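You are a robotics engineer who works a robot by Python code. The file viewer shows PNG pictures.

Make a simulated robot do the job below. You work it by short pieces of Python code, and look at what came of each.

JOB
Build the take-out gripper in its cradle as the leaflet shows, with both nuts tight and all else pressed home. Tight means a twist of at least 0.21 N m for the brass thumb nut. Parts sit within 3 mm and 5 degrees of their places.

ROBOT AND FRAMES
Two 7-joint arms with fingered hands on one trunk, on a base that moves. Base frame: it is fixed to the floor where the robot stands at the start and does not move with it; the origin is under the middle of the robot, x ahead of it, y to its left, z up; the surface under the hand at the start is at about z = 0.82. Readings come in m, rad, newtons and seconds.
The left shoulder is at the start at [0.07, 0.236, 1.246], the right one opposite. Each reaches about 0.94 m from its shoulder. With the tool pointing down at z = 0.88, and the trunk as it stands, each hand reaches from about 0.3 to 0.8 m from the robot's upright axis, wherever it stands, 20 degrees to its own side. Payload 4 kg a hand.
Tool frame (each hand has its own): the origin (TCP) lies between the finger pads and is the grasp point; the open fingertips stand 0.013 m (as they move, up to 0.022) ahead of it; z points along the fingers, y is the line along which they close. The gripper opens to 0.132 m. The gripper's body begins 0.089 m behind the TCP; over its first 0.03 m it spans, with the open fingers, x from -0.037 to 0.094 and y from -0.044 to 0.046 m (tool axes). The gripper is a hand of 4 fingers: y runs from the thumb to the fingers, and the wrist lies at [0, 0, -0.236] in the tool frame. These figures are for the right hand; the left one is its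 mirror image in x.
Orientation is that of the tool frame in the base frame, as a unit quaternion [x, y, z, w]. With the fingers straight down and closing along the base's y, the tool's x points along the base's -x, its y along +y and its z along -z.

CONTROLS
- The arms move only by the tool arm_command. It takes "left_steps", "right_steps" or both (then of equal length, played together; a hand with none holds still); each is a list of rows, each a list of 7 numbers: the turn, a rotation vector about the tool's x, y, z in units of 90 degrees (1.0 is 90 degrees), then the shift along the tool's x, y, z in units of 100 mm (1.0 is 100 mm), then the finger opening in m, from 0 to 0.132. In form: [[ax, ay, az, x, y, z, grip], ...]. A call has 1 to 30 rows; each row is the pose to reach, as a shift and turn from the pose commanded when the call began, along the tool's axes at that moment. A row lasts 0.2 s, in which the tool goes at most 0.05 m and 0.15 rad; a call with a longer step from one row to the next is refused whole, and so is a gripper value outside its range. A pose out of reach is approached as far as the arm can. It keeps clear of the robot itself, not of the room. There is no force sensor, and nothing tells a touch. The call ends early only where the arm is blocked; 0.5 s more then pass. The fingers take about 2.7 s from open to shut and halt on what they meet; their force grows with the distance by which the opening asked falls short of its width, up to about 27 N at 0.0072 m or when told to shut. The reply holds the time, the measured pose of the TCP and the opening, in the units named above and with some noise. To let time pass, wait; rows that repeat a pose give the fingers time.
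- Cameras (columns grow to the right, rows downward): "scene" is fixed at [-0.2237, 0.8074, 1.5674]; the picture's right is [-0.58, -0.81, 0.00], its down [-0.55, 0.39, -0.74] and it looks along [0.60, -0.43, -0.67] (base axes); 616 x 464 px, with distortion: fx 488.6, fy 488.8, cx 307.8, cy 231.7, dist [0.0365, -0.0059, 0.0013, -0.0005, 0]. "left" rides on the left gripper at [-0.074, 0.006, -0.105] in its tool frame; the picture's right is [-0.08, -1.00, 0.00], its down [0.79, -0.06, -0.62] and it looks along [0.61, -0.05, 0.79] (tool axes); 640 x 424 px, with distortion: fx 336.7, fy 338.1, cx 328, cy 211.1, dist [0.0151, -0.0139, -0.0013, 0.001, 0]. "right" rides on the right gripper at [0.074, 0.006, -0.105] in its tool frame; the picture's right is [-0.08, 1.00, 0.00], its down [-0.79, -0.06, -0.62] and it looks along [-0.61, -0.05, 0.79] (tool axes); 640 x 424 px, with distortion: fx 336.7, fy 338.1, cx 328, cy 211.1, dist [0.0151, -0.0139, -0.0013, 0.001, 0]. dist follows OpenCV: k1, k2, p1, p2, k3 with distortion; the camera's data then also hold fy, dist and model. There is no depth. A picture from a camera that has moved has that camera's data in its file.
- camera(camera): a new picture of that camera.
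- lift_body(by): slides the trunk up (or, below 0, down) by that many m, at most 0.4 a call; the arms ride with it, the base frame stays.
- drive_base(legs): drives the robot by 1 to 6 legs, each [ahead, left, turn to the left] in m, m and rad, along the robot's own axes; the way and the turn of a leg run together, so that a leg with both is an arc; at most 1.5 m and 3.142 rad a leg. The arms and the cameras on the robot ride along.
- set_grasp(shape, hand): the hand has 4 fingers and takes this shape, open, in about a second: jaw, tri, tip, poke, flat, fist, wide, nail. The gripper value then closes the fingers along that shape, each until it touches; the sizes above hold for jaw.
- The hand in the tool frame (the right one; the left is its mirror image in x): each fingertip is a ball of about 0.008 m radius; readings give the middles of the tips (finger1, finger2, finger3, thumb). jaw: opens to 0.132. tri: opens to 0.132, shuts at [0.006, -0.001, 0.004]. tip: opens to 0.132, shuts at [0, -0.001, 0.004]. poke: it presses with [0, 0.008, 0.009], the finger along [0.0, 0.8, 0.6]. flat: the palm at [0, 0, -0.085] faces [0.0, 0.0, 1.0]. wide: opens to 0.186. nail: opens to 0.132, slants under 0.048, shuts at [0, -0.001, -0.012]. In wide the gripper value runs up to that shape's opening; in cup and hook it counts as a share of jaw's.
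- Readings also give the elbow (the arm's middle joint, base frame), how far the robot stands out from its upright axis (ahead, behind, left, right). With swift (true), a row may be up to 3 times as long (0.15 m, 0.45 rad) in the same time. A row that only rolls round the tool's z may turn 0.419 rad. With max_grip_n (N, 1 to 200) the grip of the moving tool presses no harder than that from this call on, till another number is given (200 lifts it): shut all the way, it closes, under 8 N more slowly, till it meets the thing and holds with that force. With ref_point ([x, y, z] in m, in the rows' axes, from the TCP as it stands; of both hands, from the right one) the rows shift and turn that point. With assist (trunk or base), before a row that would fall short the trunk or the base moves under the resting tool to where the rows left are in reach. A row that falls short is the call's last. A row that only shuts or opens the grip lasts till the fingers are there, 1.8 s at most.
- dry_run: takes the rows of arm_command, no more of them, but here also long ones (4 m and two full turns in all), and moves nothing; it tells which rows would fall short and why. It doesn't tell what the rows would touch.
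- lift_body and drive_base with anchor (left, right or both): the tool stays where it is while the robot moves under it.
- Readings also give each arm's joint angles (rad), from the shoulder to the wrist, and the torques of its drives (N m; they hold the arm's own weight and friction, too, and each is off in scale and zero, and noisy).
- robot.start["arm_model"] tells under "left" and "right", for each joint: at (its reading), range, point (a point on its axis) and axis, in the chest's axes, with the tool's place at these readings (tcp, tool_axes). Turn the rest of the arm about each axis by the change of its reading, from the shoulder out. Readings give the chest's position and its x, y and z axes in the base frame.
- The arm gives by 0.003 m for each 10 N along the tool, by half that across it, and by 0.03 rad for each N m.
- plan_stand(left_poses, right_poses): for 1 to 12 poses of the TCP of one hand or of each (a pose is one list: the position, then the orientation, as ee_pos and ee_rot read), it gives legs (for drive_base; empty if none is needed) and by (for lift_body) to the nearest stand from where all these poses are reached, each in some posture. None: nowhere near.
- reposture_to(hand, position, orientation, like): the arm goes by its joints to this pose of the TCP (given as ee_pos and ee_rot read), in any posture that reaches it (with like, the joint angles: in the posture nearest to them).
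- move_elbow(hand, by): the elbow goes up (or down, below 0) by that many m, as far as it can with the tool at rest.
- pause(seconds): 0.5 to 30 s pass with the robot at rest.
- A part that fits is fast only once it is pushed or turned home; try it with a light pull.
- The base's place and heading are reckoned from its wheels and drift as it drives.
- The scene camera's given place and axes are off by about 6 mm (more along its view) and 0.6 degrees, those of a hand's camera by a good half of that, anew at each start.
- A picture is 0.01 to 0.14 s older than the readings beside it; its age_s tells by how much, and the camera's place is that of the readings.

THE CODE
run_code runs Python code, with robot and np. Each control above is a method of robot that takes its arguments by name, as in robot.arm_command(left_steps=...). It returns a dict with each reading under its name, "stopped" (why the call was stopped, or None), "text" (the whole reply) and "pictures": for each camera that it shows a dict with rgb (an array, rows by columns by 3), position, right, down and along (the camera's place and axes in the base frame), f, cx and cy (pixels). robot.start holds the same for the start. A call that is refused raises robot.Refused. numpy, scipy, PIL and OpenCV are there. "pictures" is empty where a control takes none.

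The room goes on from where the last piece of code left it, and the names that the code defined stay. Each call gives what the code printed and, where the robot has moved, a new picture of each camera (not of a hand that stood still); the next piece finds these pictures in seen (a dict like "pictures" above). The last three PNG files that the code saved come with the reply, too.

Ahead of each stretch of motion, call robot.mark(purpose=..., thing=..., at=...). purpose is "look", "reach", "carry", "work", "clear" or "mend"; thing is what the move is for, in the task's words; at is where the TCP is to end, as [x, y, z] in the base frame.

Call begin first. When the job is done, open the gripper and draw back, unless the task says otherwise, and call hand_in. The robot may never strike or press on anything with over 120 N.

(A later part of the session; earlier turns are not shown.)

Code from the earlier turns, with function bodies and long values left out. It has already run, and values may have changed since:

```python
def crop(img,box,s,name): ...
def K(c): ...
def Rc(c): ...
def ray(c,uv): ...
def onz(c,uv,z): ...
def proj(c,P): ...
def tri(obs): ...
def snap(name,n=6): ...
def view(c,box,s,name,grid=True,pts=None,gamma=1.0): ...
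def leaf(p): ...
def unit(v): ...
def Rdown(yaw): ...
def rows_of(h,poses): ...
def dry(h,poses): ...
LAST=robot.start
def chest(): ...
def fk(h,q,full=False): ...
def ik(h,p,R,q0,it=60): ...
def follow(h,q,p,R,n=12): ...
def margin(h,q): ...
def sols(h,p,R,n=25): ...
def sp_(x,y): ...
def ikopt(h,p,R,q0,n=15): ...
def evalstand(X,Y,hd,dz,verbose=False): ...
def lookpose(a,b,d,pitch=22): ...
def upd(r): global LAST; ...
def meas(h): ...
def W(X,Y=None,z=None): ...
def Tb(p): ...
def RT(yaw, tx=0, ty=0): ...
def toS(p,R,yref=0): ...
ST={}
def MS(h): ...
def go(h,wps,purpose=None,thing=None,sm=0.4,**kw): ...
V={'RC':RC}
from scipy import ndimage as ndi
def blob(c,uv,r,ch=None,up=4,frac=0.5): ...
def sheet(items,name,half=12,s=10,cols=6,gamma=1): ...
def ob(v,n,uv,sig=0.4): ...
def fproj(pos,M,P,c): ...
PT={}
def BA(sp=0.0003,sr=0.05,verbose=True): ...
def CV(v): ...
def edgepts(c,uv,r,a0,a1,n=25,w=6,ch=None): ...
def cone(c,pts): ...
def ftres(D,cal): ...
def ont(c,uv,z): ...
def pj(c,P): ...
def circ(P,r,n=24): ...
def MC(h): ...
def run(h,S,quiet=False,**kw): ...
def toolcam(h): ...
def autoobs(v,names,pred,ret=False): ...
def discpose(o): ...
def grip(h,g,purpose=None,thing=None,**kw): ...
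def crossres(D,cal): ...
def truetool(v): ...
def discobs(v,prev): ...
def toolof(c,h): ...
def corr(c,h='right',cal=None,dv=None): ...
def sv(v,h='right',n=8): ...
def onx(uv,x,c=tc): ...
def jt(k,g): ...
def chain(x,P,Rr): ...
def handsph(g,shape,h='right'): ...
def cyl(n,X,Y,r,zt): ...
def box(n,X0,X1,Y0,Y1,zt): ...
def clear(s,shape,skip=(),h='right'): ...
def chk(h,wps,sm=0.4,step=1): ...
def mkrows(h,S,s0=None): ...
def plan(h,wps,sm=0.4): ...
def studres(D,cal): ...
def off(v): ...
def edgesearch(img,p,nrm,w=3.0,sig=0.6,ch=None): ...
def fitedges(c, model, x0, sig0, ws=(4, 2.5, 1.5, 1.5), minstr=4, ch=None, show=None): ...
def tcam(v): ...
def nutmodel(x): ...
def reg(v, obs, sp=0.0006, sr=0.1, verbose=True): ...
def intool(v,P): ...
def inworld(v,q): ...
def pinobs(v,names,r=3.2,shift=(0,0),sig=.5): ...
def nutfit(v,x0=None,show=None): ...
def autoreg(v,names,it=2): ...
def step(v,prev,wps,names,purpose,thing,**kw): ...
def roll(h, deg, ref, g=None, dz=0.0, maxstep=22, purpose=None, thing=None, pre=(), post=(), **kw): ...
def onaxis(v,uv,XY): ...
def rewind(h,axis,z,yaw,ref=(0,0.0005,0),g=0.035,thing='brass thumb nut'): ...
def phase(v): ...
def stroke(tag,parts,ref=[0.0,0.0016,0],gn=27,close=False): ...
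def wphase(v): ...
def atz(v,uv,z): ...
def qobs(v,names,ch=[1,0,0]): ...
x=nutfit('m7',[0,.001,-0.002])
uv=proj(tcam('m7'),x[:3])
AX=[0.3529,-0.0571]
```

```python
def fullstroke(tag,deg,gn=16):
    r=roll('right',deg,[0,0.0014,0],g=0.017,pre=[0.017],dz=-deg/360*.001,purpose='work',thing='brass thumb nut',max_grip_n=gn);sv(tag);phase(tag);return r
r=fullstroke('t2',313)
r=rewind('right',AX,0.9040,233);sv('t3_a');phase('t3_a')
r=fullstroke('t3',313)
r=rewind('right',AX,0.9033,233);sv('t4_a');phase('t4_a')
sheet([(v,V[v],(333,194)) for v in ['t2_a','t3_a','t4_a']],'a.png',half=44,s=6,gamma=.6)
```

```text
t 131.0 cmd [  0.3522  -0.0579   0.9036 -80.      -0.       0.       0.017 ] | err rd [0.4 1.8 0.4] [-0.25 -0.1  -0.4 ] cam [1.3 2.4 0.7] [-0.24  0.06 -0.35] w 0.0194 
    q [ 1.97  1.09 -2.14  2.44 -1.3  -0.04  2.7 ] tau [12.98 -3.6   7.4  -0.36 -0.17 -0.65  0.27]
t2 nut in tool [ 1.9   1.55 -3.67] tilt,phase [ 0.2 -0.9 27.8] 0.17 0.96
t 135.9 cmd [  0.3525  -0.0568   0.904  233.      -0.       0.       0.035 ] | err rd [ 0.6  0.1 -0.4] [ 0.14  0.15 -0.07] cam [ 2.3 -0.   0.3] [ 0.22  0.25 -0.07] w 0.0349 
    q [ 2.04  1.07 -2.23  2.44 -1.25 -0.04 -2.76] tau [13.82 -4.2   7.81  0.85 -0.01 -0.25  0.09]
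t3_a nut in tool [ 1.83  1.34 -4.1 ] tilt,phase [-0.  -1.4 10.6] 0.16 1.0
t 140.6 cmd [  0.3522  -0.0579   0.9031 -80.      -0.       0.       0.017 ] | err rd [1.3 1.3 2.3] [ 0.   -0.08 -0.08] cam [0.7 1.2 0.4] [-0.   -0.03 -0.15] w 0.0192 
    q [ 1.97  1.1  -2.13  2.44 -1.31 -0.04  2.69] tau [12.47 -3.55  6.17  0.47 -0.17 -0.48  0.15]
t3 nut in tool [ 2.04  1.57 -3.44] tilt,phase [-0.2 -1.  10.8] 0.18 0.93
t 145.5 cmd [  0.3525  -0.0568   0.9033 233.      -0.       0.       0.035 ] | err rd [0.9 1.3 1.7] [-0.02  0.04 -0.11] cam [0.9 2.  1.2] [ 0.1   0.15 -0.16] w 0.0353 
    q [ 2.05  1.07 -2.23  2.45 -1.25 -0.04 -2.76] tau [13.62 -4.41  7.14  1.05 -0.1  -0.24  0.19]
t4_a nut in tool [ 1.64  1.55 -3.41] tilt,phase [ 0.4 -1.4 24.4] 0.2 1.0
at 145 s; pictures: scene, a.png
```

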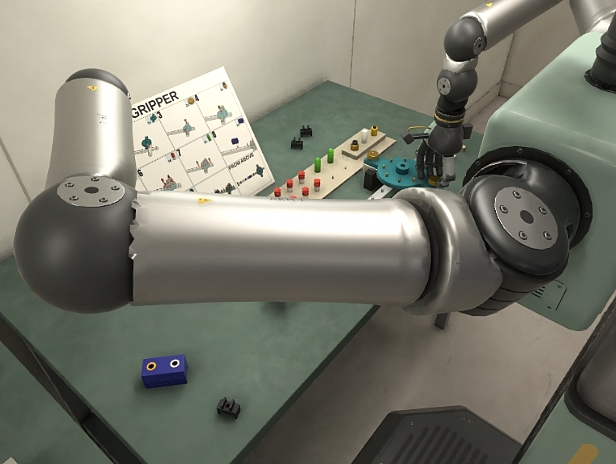

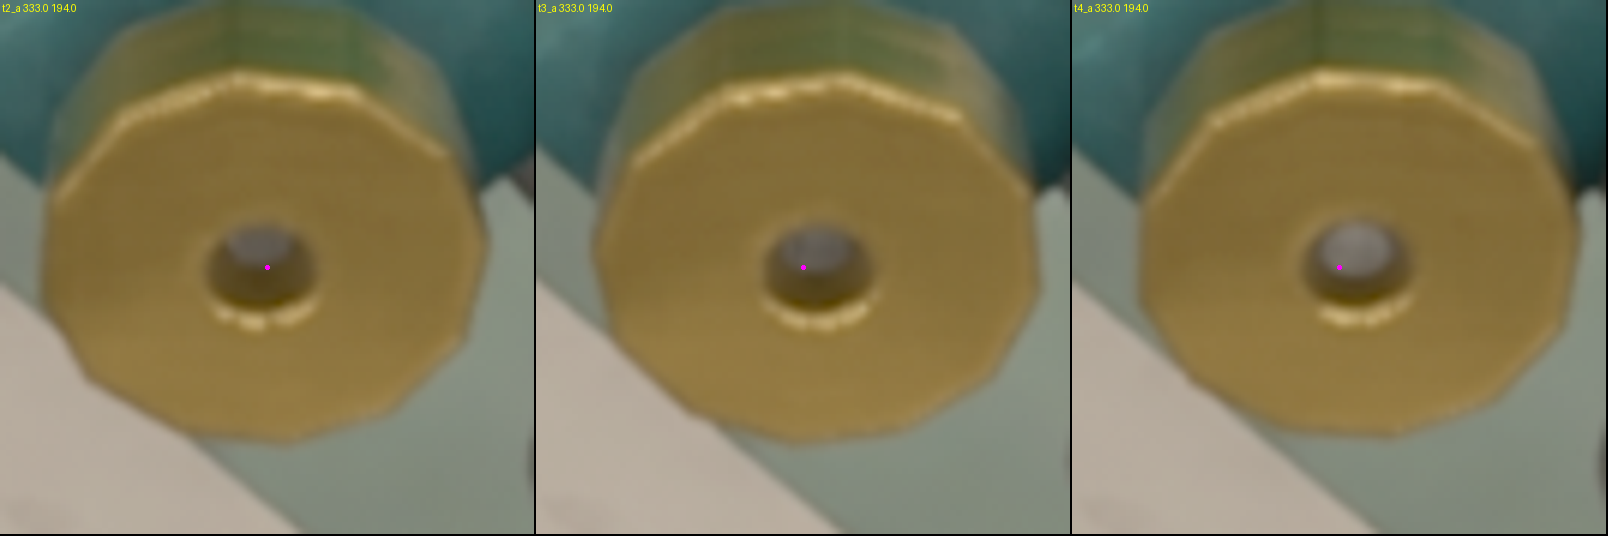

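```python
r=fullstroke('t4',313)
r=rewind('right',AX,0.9026,233);sv('t5_a');phase('t5_a')
r=roll('right',195,[0,0.0016,0],g=0.016,pre=[0.016],dz=-0.0008,maxstep=20,purpose='work',thing='brass thumb nut',max_grip_n=27);sv('t5_0');phase('t5_0')
sheet([(v,V[v],(335,192)) for v in ['t5_a','t5_0','s5_a','s6_a']],'a.png',half=44,s=4.5//1 and 4,gamma=.6)
```

```text
t 149.8 cmd [  0.3522  -0.0579   0.9024 -80.      -0.       0.       0.017 ] | err rd [-0.8 17.   0.1] [ 1.4  -0.2   1.38] cam [-1.1 18.4  0.6] [ 1.34 -0.08  1.5 ] w 0.0182 
    q [ 1.96  1.1  -2.12  2.45 -1.28 -0.04  2.68] tau [ 15.36   1.17   3.35  -7.32 -10.29  -3.7    1.01]
t4 nut in tool [ 1.43  3.09 -2.01] tilt,phase [20.4 -0.7 18.3] 0.24 0.36
t 154.6 cmd [  0.3525  -0.0568   0.9026 233.      -0.       0.       0.035 ] | err rd [1.4 0.3 0.2] [-0.02  0.11 -0.33] cam [1.4 0.9 1.3] [-0.04  0.12 -0.29] w 0.0351 
    q [ 2.04  1.07 -2.22  2.44 -1.25 -0.04 -2.76] tau [13.26 -3.95  7.35  1.07  0.04 -0.28  0.17]
t5_a nut in tool [-0.95  1.19  1.36] tilt,phase [ 0.5 -0.5 31. ] 0.18 1.0
t 157.9 cmd [ 0.3548 -0.059   0.9018 38.     -0.      0.      0.016 ] | err rd [-4.6 -3.4 -0.6] [ 0.49 -0.51 -0.34] cam [-4.4 -2.7 -0.3] [ 0.61 -0.65 -0.29] w 0.0179 
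    q [ 2.02  1.09 -2.18  2.44 -1.29 -0.02  0.62] tau [16.13 -5.31 11.05 -0.95  2.89 -1.74  0.55]
t5_0 nut in tool [ 1.35  1.57 -1.36] tilt,phase [-1.8 13.3 22.9] 0.18 0.49
at 158 s; pictures: scene, right, a.png
```

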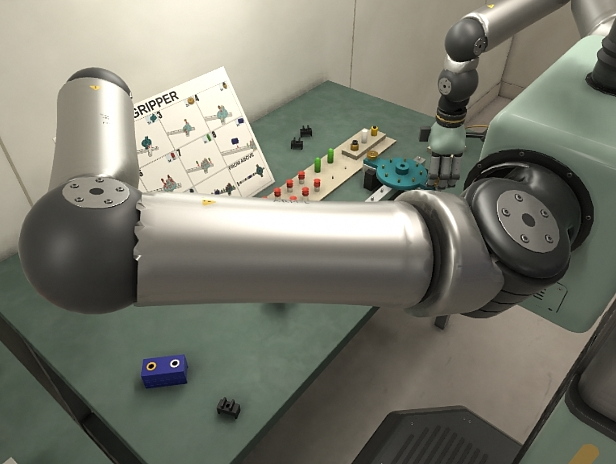

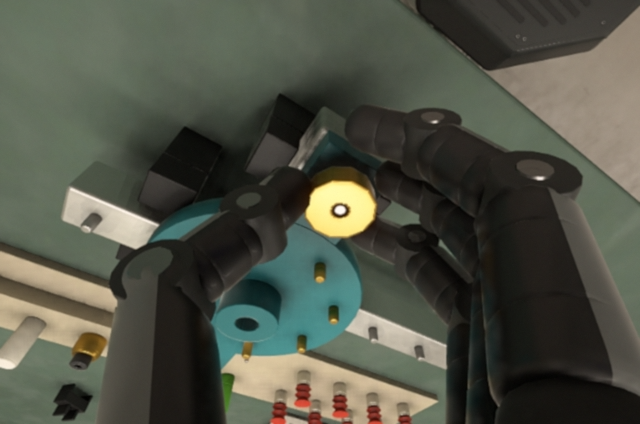

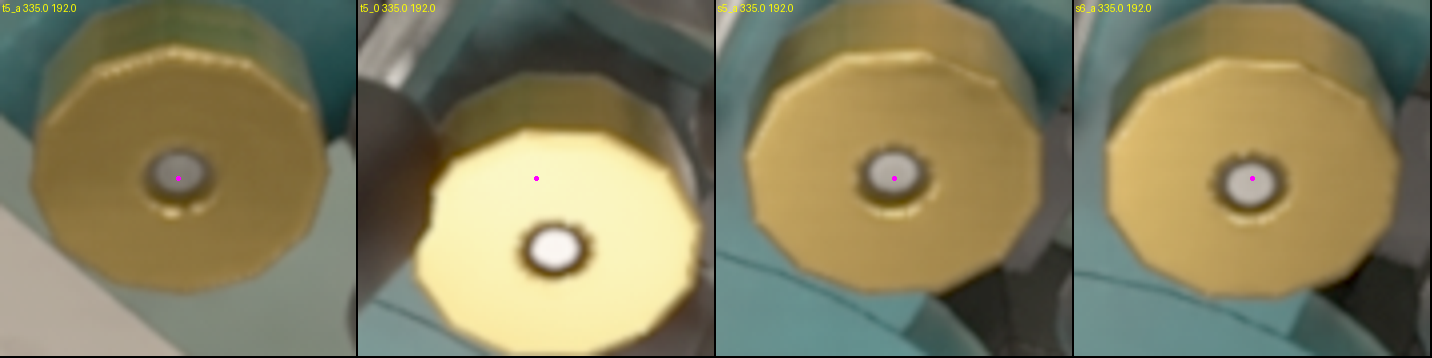

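```python
view(V['t4'],(0,0,640,424),2,'a.png',gamma=.7,pts=pj(corr(V['t4']),np.array([PT[n] for n in ['Q7','Q6','Q5','studN','bN','cN1','P0','P1','P2','H','bF','peg7']])))
view(V['t5_0'],(0,40,640,424),2.4,'b.png',gamma=.7,pts=pj(corr(V['t5_0']),np.array([PT[n] for n in ['Q7','Q6','Q5','studN','bN','cN1','P0','P1','P2','H','bF','peg7','b1']])))
x=nutfit('t5_0',[-.0075,.003,-.0005]);print((np.degrees(x[5])-38.55)%30,(31-233)%30)
print(V['t4']['tips'],LAST['right_fingertips'])
```

```text
t5_0 nut in tool [-6.86  2.4  -1.87] tilt,phase [-1.  -0.9 21.4] 0.12 0.96
12.862354863026962 8
[[ 0.0229  0.0137  0.0036]
 [ 0.0001  0.0218  0.0076]
 [-0.0229  0.0179  0.0039]
 [-0.0006 -0.0148  0.0014]] [[0.0223, 0.0125, 0.0043], [-0.0009, 0.0242, 0.0069], [-0.0226, 0.013, 0.0039], [0.0007, -0.017, 0.0027]]
at 158 s; pictures: a.png, b.png
```

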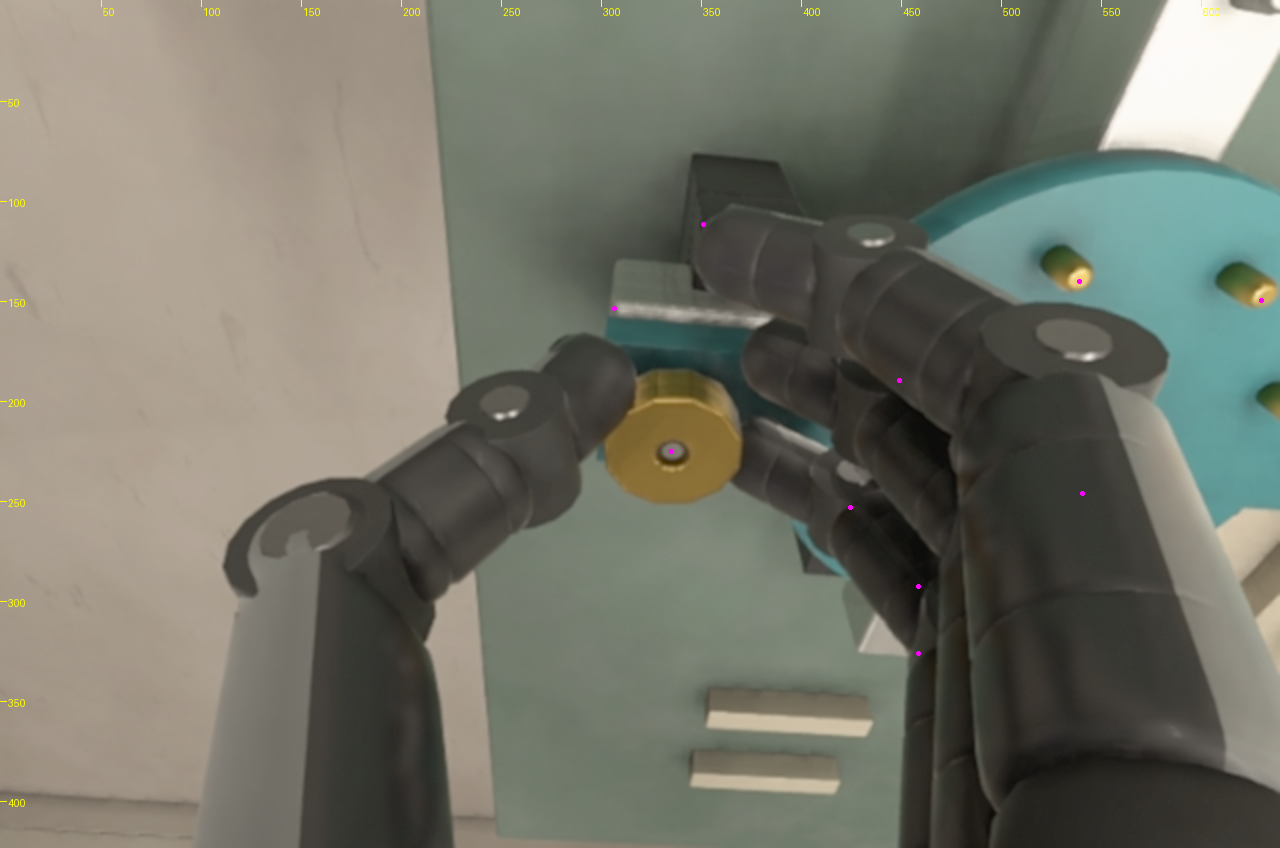

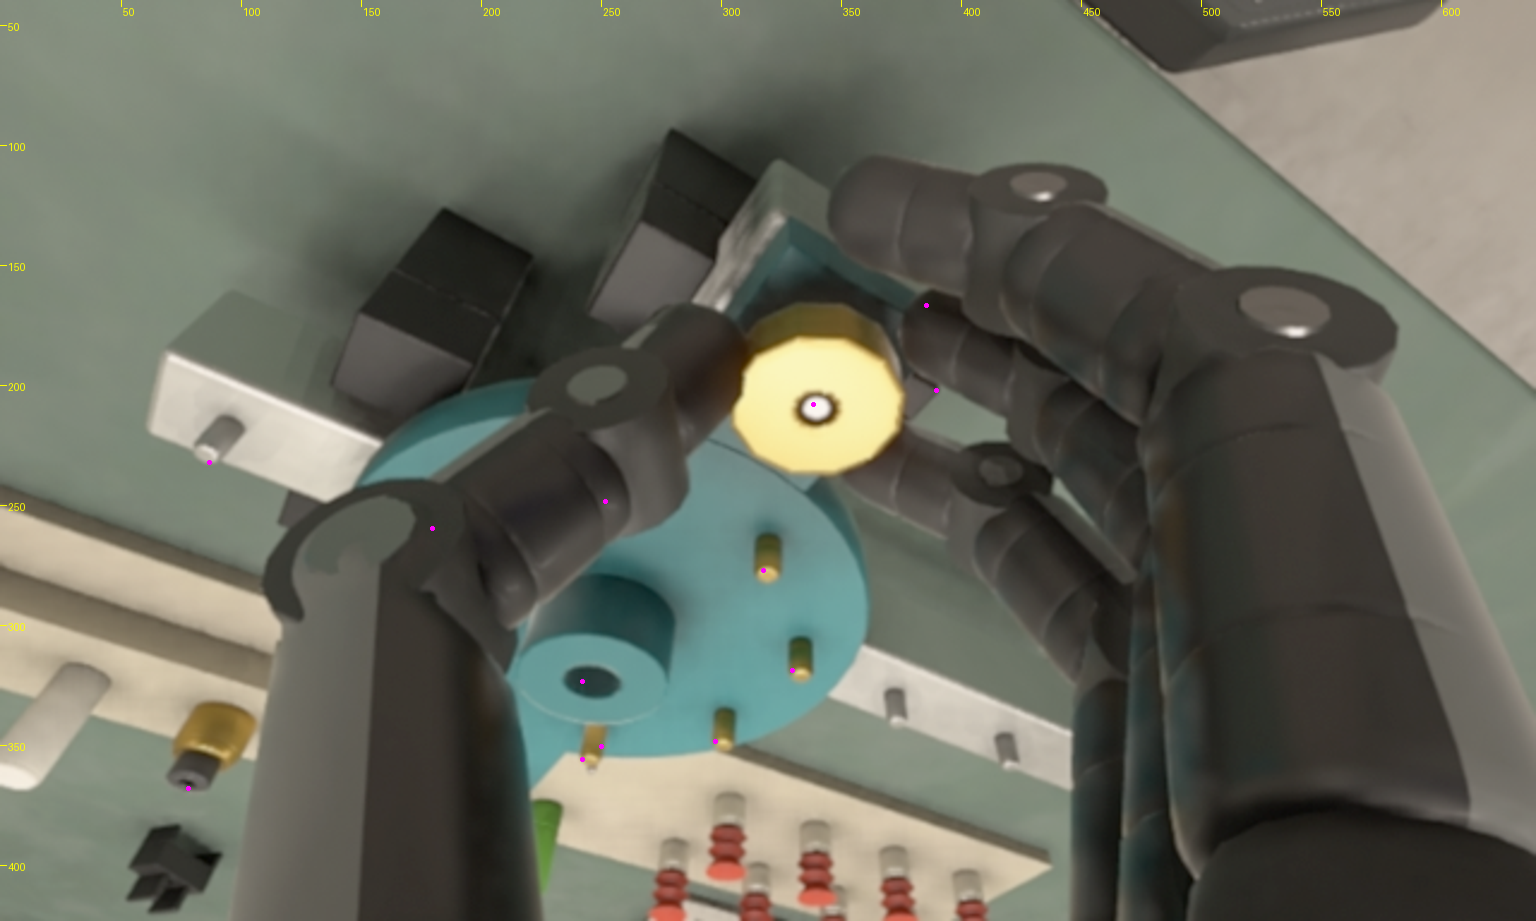

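```python
def studnut(v,x0):
    x=nutfit(v,x0);c=V[v];uv=proj(tcam(v),x[:3])
    b=blob(c,uv,5,[-0.5,0,1]);print('   ',v,'stud',b.round(2),'nut',uv.round(2),'dv',(uv-b).round(2));return b
its=[]
for v,x0 in [('s4_1',[0,.002,0]),('s5_0',[0,.002,0]),('s5_1',[0,.002,0]),('s5_3',[0,.002,0]),('s6_a',[0,.001,0]),('s6_0',[0.001,.003,0]),('s6_1',[-.004,.003,0]),('t4_a',[0,.001,-.001]),('t4',[-.017,.002,0]),('t5_a',[0,.001,0]),('t5_0',[-.0075,.003,0])]:
    its.append((v,V[v],studnut(v,x0)))
sheet(its,'a.png',half=14,s=9,gamma=.8)
```

```text
s4_1 nut in tool [ 1.58  2.17 -3.53] tilt,phase [-1.  -1.1 36. ] 0.23 0.98
    s4_1 stud [337.59 192.42] nut [337.9  194.59] dv [0.31 2.17]
s5_0 nut in tool [ 1.43  2.15 -1.82] tilt,phase [-0.5 -0.6 15. ] 0.12 0.89
    s5_0 stud [337.29 190.95] nut [337.75 192.18] dv [0.46 1.23]
s5_1 nut in tool [ 1.69  2.42 -2.99] tilt,phase [-1.7 -0.7 13.8] 0.21 0.91
    s5_1 stud [338.56 192.35] nut [338.53 193.43] dv [-0.03  1.08]
s5_3 nut in tool [ 2.38  1.96 -1.99] tilt,phase [-1.5 -1.  36.4] 0.19 0.96
    s5_3 stud [337.03 189.23] nut [337.08 190.32] dv [0.04 1.09]
s6_a nut in tool [ 0.57  0.99 -1.56] tilt,phase [-2.1  0.2 -9. ] 0.13 1.0
    s6_a stud [334.59 193.49] nut [334.7  193.91] dv [0.1  0.42]
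s6_0 nut in tool [ 1.85  3.28 -0.81] tilt,phase [-1.1  0.3 10.6] 0.19 0.91
    s6_0 stud [340.96 189.15] nut [340.71 189.42] dv [-0.25  0.28]
s6_1 nut in tool [-2.56  2.83 -1.72] tilt,phase [ 0.2 -0.2 20.7] 0.17 0.93
    s6_1 stud [340.56 200.2 ] nut [340.21 200.74] dv [-0.34  0.54]
t4_a nut in tool [ 1.66  1.55 -3.44] tilt,phase [ 0.3 -1.3 24.5] 0.2 1.0
    t4_a stud [335.94 191.13] nut [336.16 194.38] dv [0.22 3.25]
t4 nut in tool [-16.97   0.42   0.41] tilt,phase [ 0.6 -1.6 18.9] 0.11 0.93
    t4 stud [335.83 225.04] nut [336.03 226.74] dv [0.2  1.69]
t5_a nut in tool [-0.68  1.19  0.96] tilt,phase [ 0.6 -0.5  1.1] 0.18 1.0
    t5_a stud [335.24 190.49] nut [335.34 192.67] dv [0.1  2.18]
t5_0 nut in tool [-6.87  2.39 -1.86] tilt,phase [-1.  -0.8 21.4] 0.11 0.96
    t5_0 stud [339.77 209.64] nut [339.68 210.2 ] dv [-0.09  0.56]
at 158 s; pictures: a.png
```

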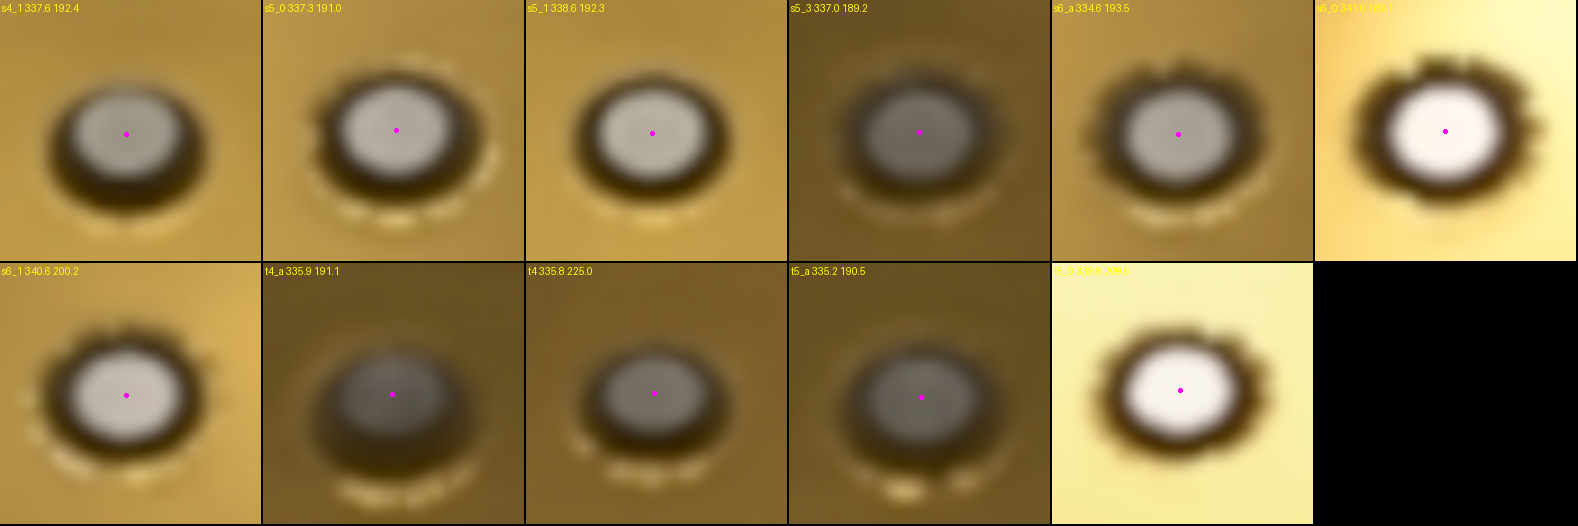

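```python
def nutstate(v):
    c=V[v];img=c['rgb'].astype(float);best=None
    # the stud's grey top is the bluest spot inside the brass
    m=ndi.binary_fill_holes(ndi.binary_closing((img[:,:,0]-img[:,:,2]>45)[150:270,290:385],iterations=2));lab,n=ndi.label(m);k=np.argmax(ndi.sum(m,lab,range(1,n+1)))+1
    yy,xx=np.nonzero(lab==k);u=290+xx.mean();vv=150+yy.max()-29
    q=atz(v,(u,vv),-.0005);x=nutfit(v,list(q));uv=proj(tcam(v),x[:3]);b=blob(c,uv,5,[-0.5,0,1])
    w=(np.degrees(x[5])-toS(*toolof(c,'right'),c['cmd'][3])[3])%30;print('   world phase %.1f  stud dv %.2f  nut xy'%(w,(uv-b)[1]),(atz(v,uv,-.0005)[:2]*1e3).round(1));return w
r=grip('right',0.035,'mend','brass thumb nut');sv('t6_a');w0=nutstate('t6_a')
r=roll('right',24,[0,0.0016,0],g=0.014,pre=[0.014],maxstep=10,purpose='work',thing='brass thumb nut',max_grip_n=27);sv('t6_0');w=nutstate('t6_0');print('turned',(w-w0+3)%30-3)
sheet([(v,V[v],(335,192)) for v in ['t6_a','t6_0']],'a.png',half=70,s=5,gamma=.7)
```

```text
t 159.0 cmd [ 0.3548 -0.059   0.9018 38.     -0.      0.      0.035 ] | err rd [0.2 1.  1.4] [ 0.23  0.36 -0.04] cam [1.7 0.2 0.9] [ 0.24  0.15 -0.08] w 0.0353 
    q [ 2.02  1.09 -2.18  2.44 -1.28 -0.04  0.63] tau [13.09 -4.39  7.15 -0.07 -0.02 -0.42  0.09]
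t6_a nut in tool [-0.41  2.82 -1.28] tilt,phase [-0.9 -0.1 21.6] 0.15 1.0
   world phase 13.4  stud dv 0.62  nut xy [-1.   2.8]
t 161.6 cmd [ 0.3542 -0.0593  0.9018 14.     -0.      0.      0.014 ] | err rd [ 2.  -1.7 -0.2] [ 0.07 -0.   -0.11] cam [ 1.1 -2.  -0.8] [ 0.04 -0.12 -0.02] w 0.0175 
    q [ 1.99  1.1  -2.15  2.44 -1.3  -0.03  1.04] tau [11.8  -4.82  6.92  2.96  0.79  0.6   0.22]
t6_0 nut in tool [ 0.92  5.26 -2.54] tilt,phase [-0.7 -0.5 12.5] 0.28 0.82
   world phase 28.5  stud dv 0.71  nut xy [-0.5  5.3]
turned 15.087826003325173
at 162 s; pictures: scene, right, a.png
```

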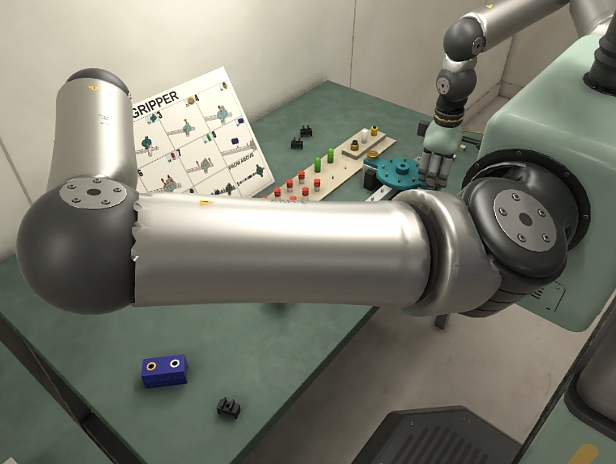

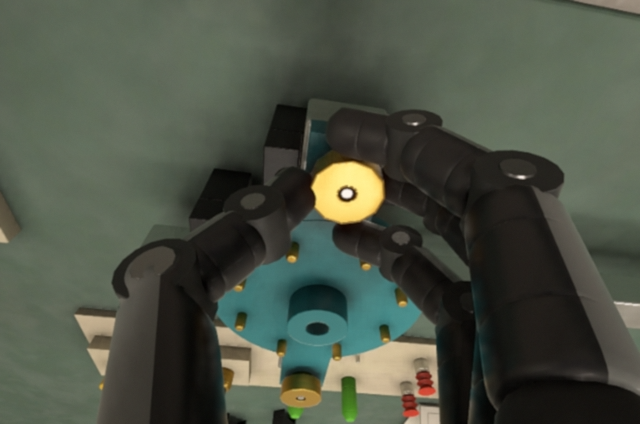

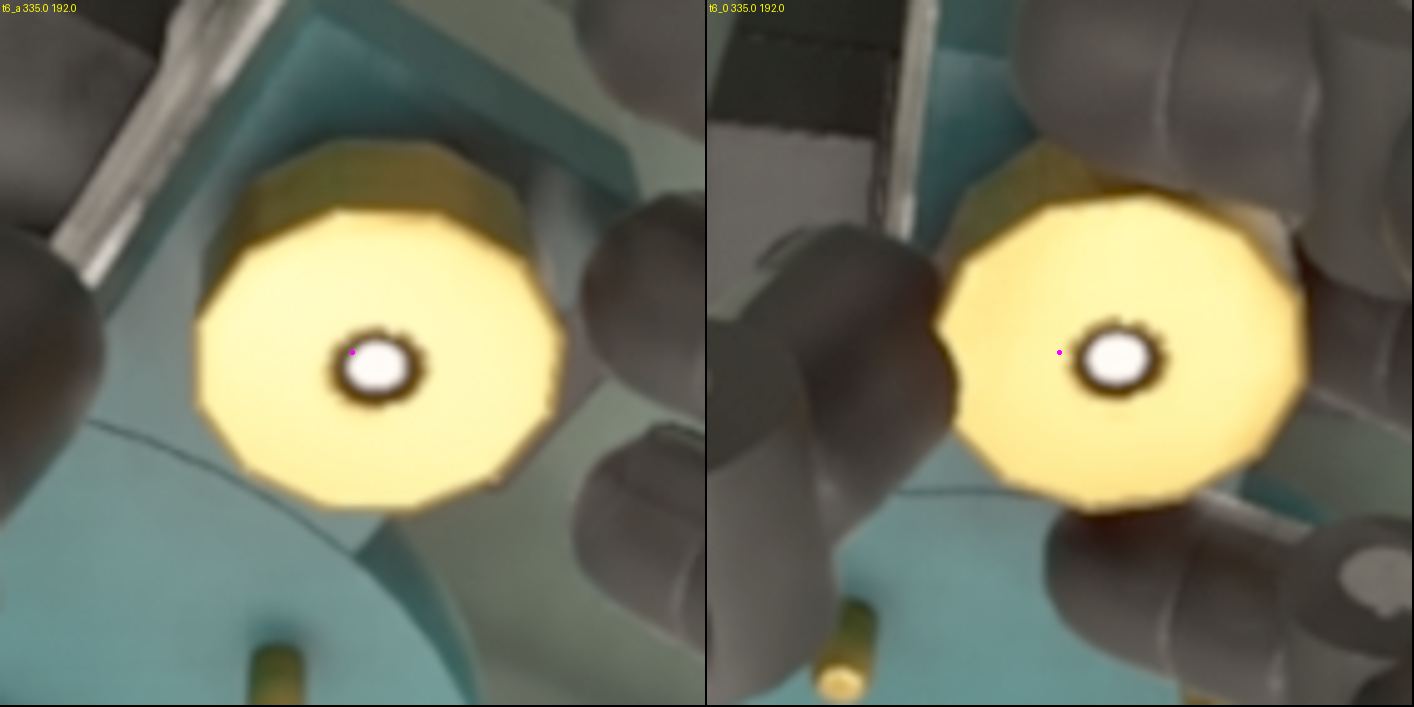

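```python
w0=w
for i in range(1,4):
    r=roll('right',24,[0,0.0016,0],maxstep=10,purpose='work',thing='brass thumb nut');v='t6_%d'%i;sv(v);w=nutstate(v);d=(w-w0+3)%30-3;w0=w;print('turned',round(d,1))
    e=(MS('right')+MC('right'))/2-ST['right'][:6]
    if d<6 or np.linalg.norm(e[:2]-[.0012,.0006])>.005: break
sheet([(v,V[v],(338,196)) for v in V if v.startswith('t6_')],'a.png',half=55,s=3,gamma=.7)
```

```text
t 162.9 cmd [  0.3535  -0.0593   0.9018 -10.      -0.       0.       0.014 ] | err rd [ 1.3 -0.2  0.3] [-0.19  0.04 -0.36] cam [ 0.5 -0.4 -0.4] [-0.14  0.04 -0.18] w 0.0164 
    q [ 1.99  1.1  -2.15  2.44 -1.3  -0.04  1.47] tau [12.46 -5.44  7.97  1.37  0.83 -0.03  0.3 ]
t6_1 nut in tool [ 1.5   4.48 -2.36] tilt,phase [-0.4  0.2 10. ] 0.19 0.84
   world phase 20.2  stud dv 0.62  nut xy [0.2 4.5]
turned 21.8
t 164.2 cmd [  0.3529  -0.0591   0.9018 -34.      -0.       0.       0.014 ] | err rd [0.2 1.4 0.8] [ 0.11 -0.26 -0.01] cam [-0.2  1.2  0. ] [ 0.1  -0.29  0.  ] w 0.0164 
    q [ 1.99  1.1  -2.15  2.44 -1.3  -0.03  1.88] tau [13.4  -5.04  7.37 -0.83 -0.02 -0.99  0.35]
t6_2 nut in tool [ 0.35  2.84 -1.52] tilt,phase [-0.7 -0.4 33.8] 0.2 1.0
   world phase 7.6  stud dv 0.41  nut xy [-0.4  2.8]
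turned 17.4
t 165.5 cmd [  0.3524  -0.0586   0.9018 -58.      -0.       0.       0.014 ] | err rd [-0.7  9.6  2.2] [1.06 0.15 0.6 ] cam [-0.4 10.2  1.1] [1.04 0.19 0.7 ] w 0.0153 
    q [ 1.99  1.1  -2.14  2.45 -1.29 -0.03  2.3 ] tau [14.61 -2.01  4.9  -5.07 -5.46 -3.22  0.5 ]
t6_3 nut in tool [-6.78 -1.35 -1.96] tilt,phase [-0.  -1.7 20. ] 0.19 0.93
   world phase 17.0  stud dv 0.86  nut xy [-7.9 -1.4]
turned 9.3
at 166 s; pictures: scene, right, a.png
```

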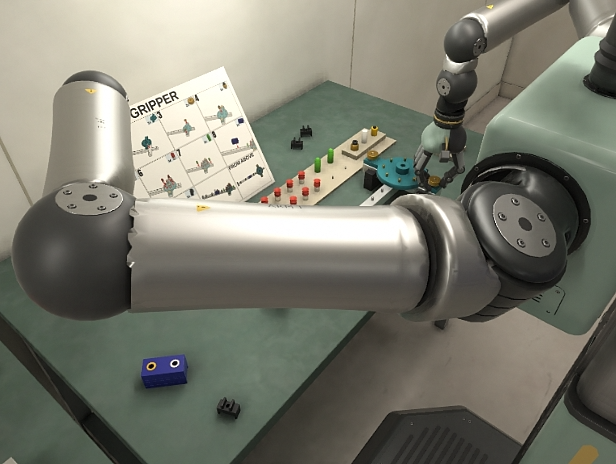

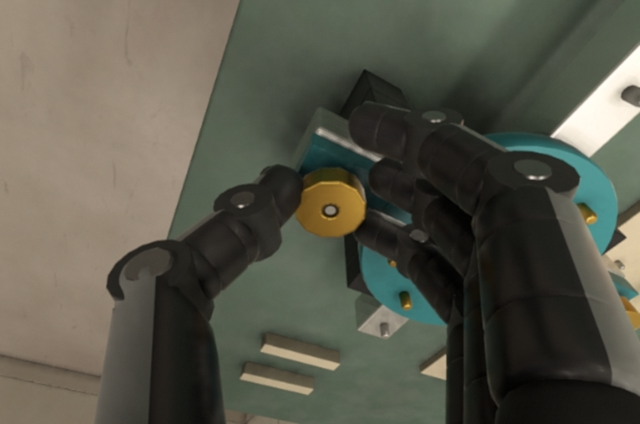

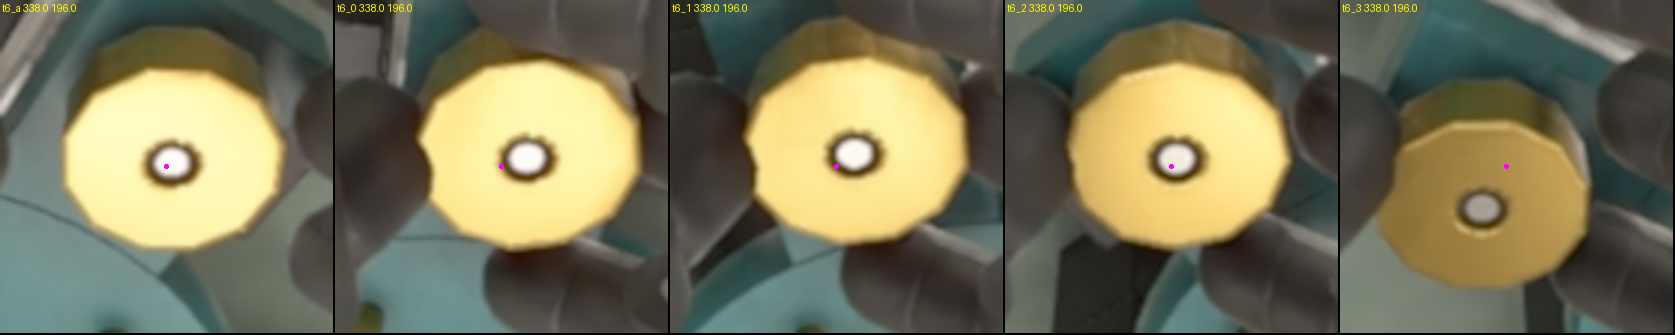

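```python
r=rewind('right',[0.3535,-0.0571],0.9022,0,ref=(0,0,0));sv('t7_a');w0=nutstate('t7_a')
r=roll('right',22,[0,0.0008,0],g=0.015,pre=[0.015],dz=-0.0005,maxstep=10,purpose='work',thing='brass thumb nut',max_grip_n=27);sv('t7_0');w=nutstate('t7_0');print('turned',(w-w0+3)%30-3,r['right_fingertips'])
sheet([(v,V[v],(335,192)) for v in ['t7_a','t7_0']],'a.png',half=70,s=5,gamma=.7)
```

```text
t 167.6 cmd [ 0.3535 -0.0571  0.9022  0.     -0.      0.      0.035 ] | err rd [1.2 0.4 0.1] [ 0.06  0.23 -0.03] cam [0.8 0.3 0.8] [-0.08  0.06 -0.01] w 0.0352 
    q [ 1.98  1.09 -2.16  2.44 -1.29 -0.05  1.3 ] tau [13.61 -5.25  7.36  0.75 -0.22 -0.22  0.23]
t7_a nut in tool [ 0.06  0.25 -1.41] tilt,phase [ 0.1 -0.2 20. ] 0.11 1.0
   world phase 20.0  stud dv 0.35  nut xy [-0.6  0.2]
t 169.5 cmd [  0.3532  -0.057    0.9017 -22.      -0.       0.       0.015 ] | err rd [ 0.7 -2.   0.9] [ 0.23  0.04 -0.25] cam [-0.4 -0.3 -0. ] [ 0.19  0.04 -0.09] w 0.0177 
    q [ 1.96  1.09 -2.13  2.44 -1.3  -0.05  1.68] tau [12.94 -5.04  8.    1.31  1.18 -0.36  0.38]
t7_0 nut in tool [ 0.26  2.7  -1.9 ] tilt,phase [ 0.1  0.2 15.3] 0.21 0.89
   world phase 7.1  stud dv 0.47  nut xy [-0.7  2.7]
turned 17.043696994751183 [[0.0238, 0.0109, 0.0026], [-0.0004, 0.0225, 0.006], [-0.0227, 0.01, 0.0028], [-0.0001, -0.0181, 0.0032]]
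at 170 s; pictures: scene, right, a.png
```

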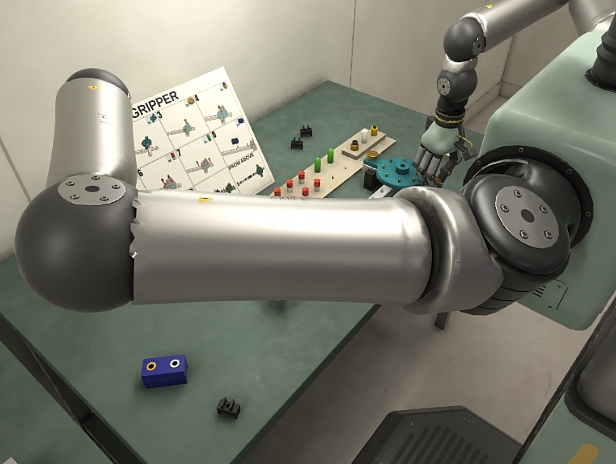

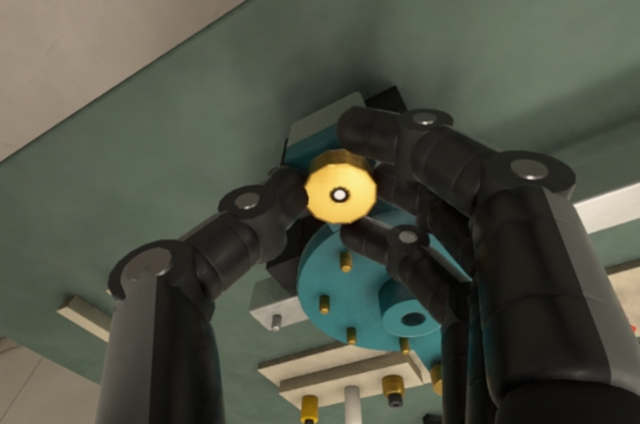

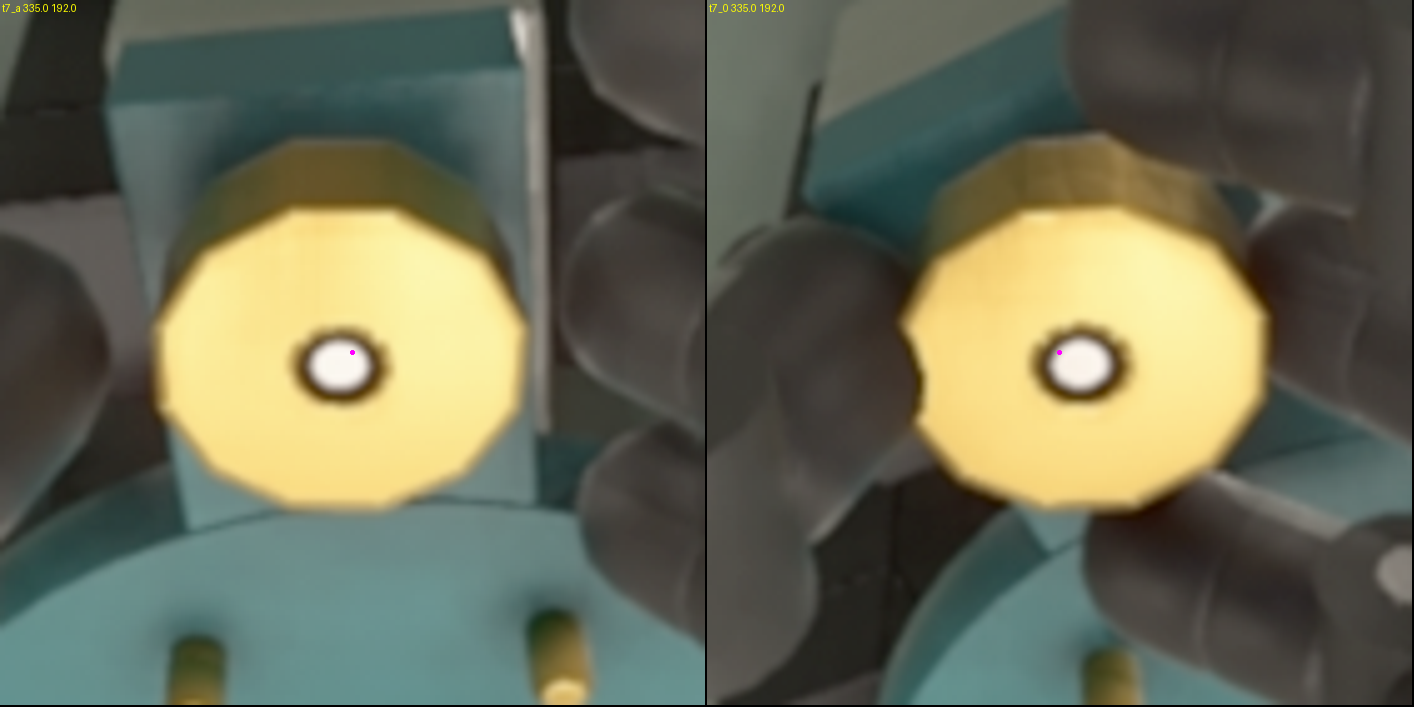

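```python
def tighten(tag,w0,n=3,a=15,ref=[0,0.002,0]):
    for i in range(1,n+1):
        r=roll('right',a,ref,maxstep=8,purpose='work',thing='brass thumb nut');v='%s_%d'%(tag,i);sv(v);w=nutstate(v);d=(w-w0+3)%30-3;w0=w
        e=(MS('right')+MC('right'))/2-ST['right'][:6];print('turned',round(d,1),'torque',round(r['right_joint torques'][6]-.17,2))
        if d<3 or np.linalg.norm(e[:2]-[.0012,.0006])>.0045: break
    sheet([(v,V[v],(338,196)) for v in V if v.startswith(tag+'_')],'a.png',half=55,s=3,gamma=.7);return w0
w=tighten('t7',w)
```

```text
t 170.6 cmd [  0.3527  -0.0568   0.9017 -37.      -0.       0.       0.015 ] | err rd [-0.6 -0.2  0.9] [ 0.44 -0.06  0.41] cam [-1.3  1.9  0. ] [ 0.55 -0.07  0.49] w 0.0182 
    q [ 1.97  1.1  -2.14  2.44 -1.29 -0.04  1.93] tau [13.6  -4.9   8.25 -0.65  0.35 -1.4   0.56]
t7_1 nut in tool [-1.12  2.17 -2.11] tilt,phase [ 0.3 -0.8 14.1] 0.2 0.93
   world phase 20.6  stud dv 0.38  nut xy [-2.3  2.1]
turned 13.5 torque 0.39
t 171.7 cmd [  0.3524  -0.0564   0.9017 -52.      -0.       0.       0.015 ] | err rd [-4.1  4.8  0.6] [ 0.75 -0.1   0.48] cam [-3.6  4.7  0.4] [ 0.71 -0.13  0.65] w 0.0185 
    q [ 1.96  1.1  -2.13  2.45 -1.3  -0.04  2.2 ] tau [15.49 -3.6   8.39 -4.26 -1.65 -3.    0.63]
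t7_2 nut in tool [-6.02  1.96 -1.58] tilt,phase [-0.4 -1.3 33.1] 0.16 0.93
   world phase 24.4  stud dv 0.22  nut xy [-6.9  1.9]
turned 3.8 torque 0.46
at 172 s; pictures: scene, right, a.png
```

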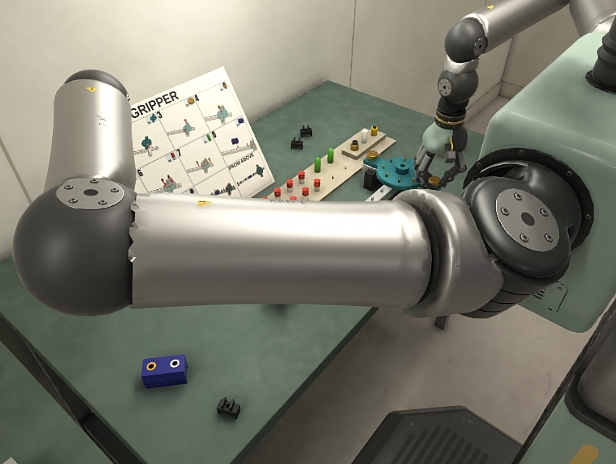

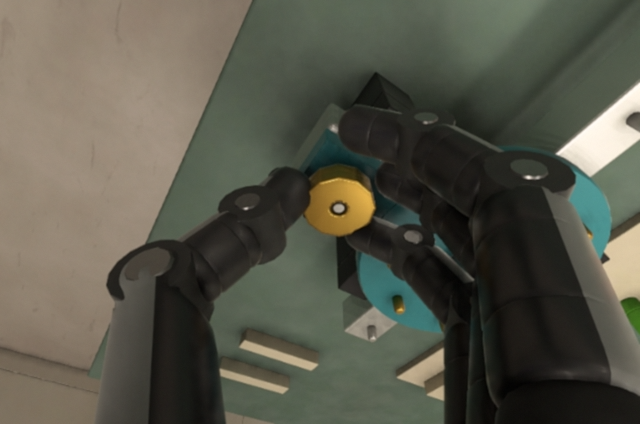

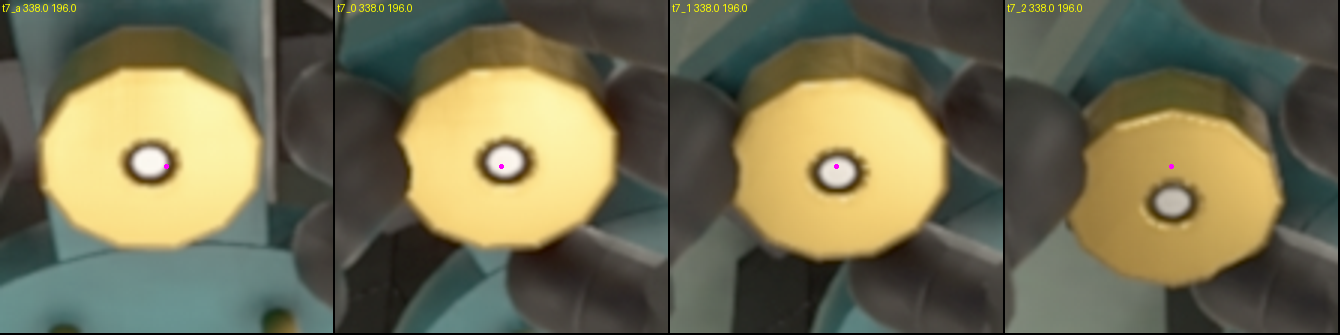

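```python
r=rewind('right',[0.3537,-0.0569],0.9022,-15,ref=(0,0,0));sv('t8_a');w0=nutstate('t8_a')
r=roll('right',14,[0,0.0008,0],g=0.015,pre=[0.015],dz=-0.0005,maxstep=7,purpose='work',thing='brass thumb nut',max_grip_n=27);sv('t8_0');w=nutstate('t8_0');print('turned',(w-w0+3)%30-3,r['right_fingertips'])
```

```text
t 173.8 cmd [  0.3537  -0.0569   0.9022 -15.      -0.       0.       0.035 ] | err rd [1.3 1.6 2.1] [-0.11  0.14  0.08] cam [0.2 1.  1. ] [-0.15  0.03  0.21] w 0.0348 
    q [ 1.95  1.1  -2.12  2.44 -1.3  -0.05  1.56] tau [11.73 -4.62  6.48  1.11 -0.18 -0.21  0.16]
t8_a nut in tool [ 0.92  0.82 -0.37] tilt,phase [ 0.7  0.  39.5] 0.18 1.0
   world phase 24.7  stud dv 0.27  nut xy [1.  0.8]
t 175.9 cmd [  0.3535  -0.0568   0.9017 -29.      -0.       0.       0.015 ] | err rd [-2.1 -1.2  1.5] [ 0.45 -0.04 -0.11] cam [-1.4 -1.1  0.2] [ 0.36 -0.05 -0.09] w 0.0187 
    q [ 1.97  1.09 -2.15  2.44 -1.3  -0.05  1.79] tau [14.09 -4.86  9.01 -1.21  0.95 -1.21  0.45]
t8_0 nut in tool [-0.3   3.27 -2.65] tilt,phase [-0.3 -0.1 24.7] 0.11 0.82
   world phase 23.3  stud dv 0.59  nut xy [-1.9  3.3]
turned -1.351827697149595 [[0.0228, 0.0082, 0.0021], [-0.0001, 0.0221, 0.0055], [-0.0224, 0.0086, 0.0023], [0.0003, -0.0167, 0.003]]
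at 176 s; pictures: scene, right
```

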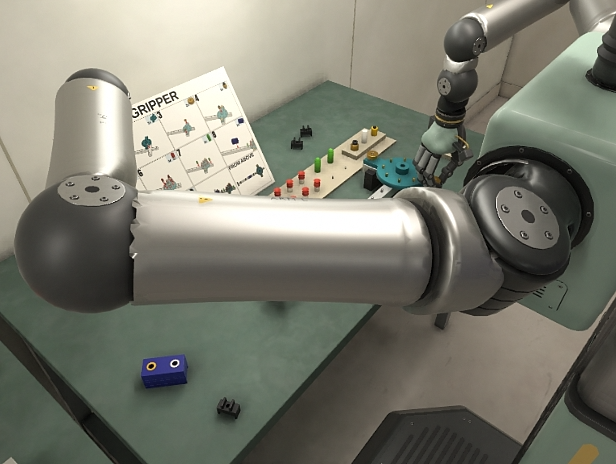

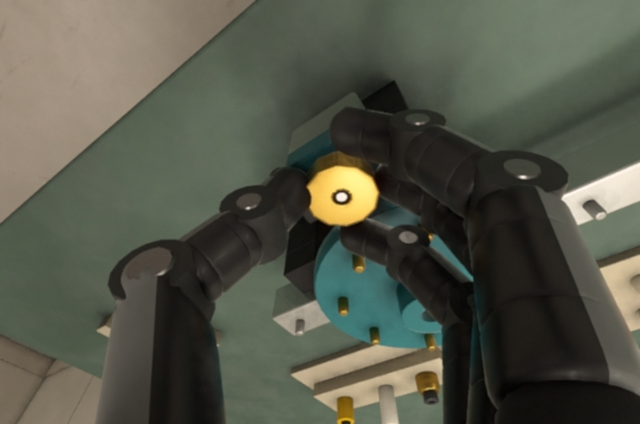

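```python
r=go('right',[dict(g=0.036,T=0.5),dict(dz=0.028,v=0.09),dict(X=0.375,z=0.94,v=0.15)],'clear','brass thumb nut')
sv('g0')
r=go('right',[dict(p=[0.505,-0.054,0.937],yaw=-15),dict(p=[0.5232,-0.0540,0.925],v=0.1),dict(z=0.9025,v=0.06)],'reach','brass thumb nut')
sv('u_a');w0=nutstate('u_a')
view(V['g0'],(100,100,560,424),3,'a.png',gamma=.7)
```

```text
t 178.7 cmd [  0.375   -0.0568   0.94   -29.      -0.       0.       0.036 ] | err rd [0.6 1.2 0.3] [-0.14  0.13 -0.3 ] cam [0.8 1.6 0.7] [ 0.02  0.23 -0.2 ] w 0.0366 
    q [ 2.05  1.08 -2.08  2.4  -1.35  0.08  1.8 ] tau [13.2  -4.88  6.95  0.33  0.1  -0.38  0.26]
t 180.5 cmd [  0.5232  -0.054    0.9025 -15.      -0.       0.       0.036 ] | err rd [ 1.1  1.  -0.4] [-0.   -0.06 -0.22] cam [ 0.2  1.8 -0.5] [-0.03 -0.01 -0.16] w 0.0366 
    q [ 1.9   0.8  -2.12  1.83 -1.22  0.14  1.26] tau [20.01 -3.38  8.76 -0.57  0.   -0.4   0.23]
u_a nut in tool [-22.52   1.1   -1.3 ] tilt,phase [ 4.7  0.5 26.5] 0.16 0.29
   world phase 11.5  stud dv 2.63  nut xy [-23.3   1.1]
at 181 s; pictures: scene, right, a.png
```

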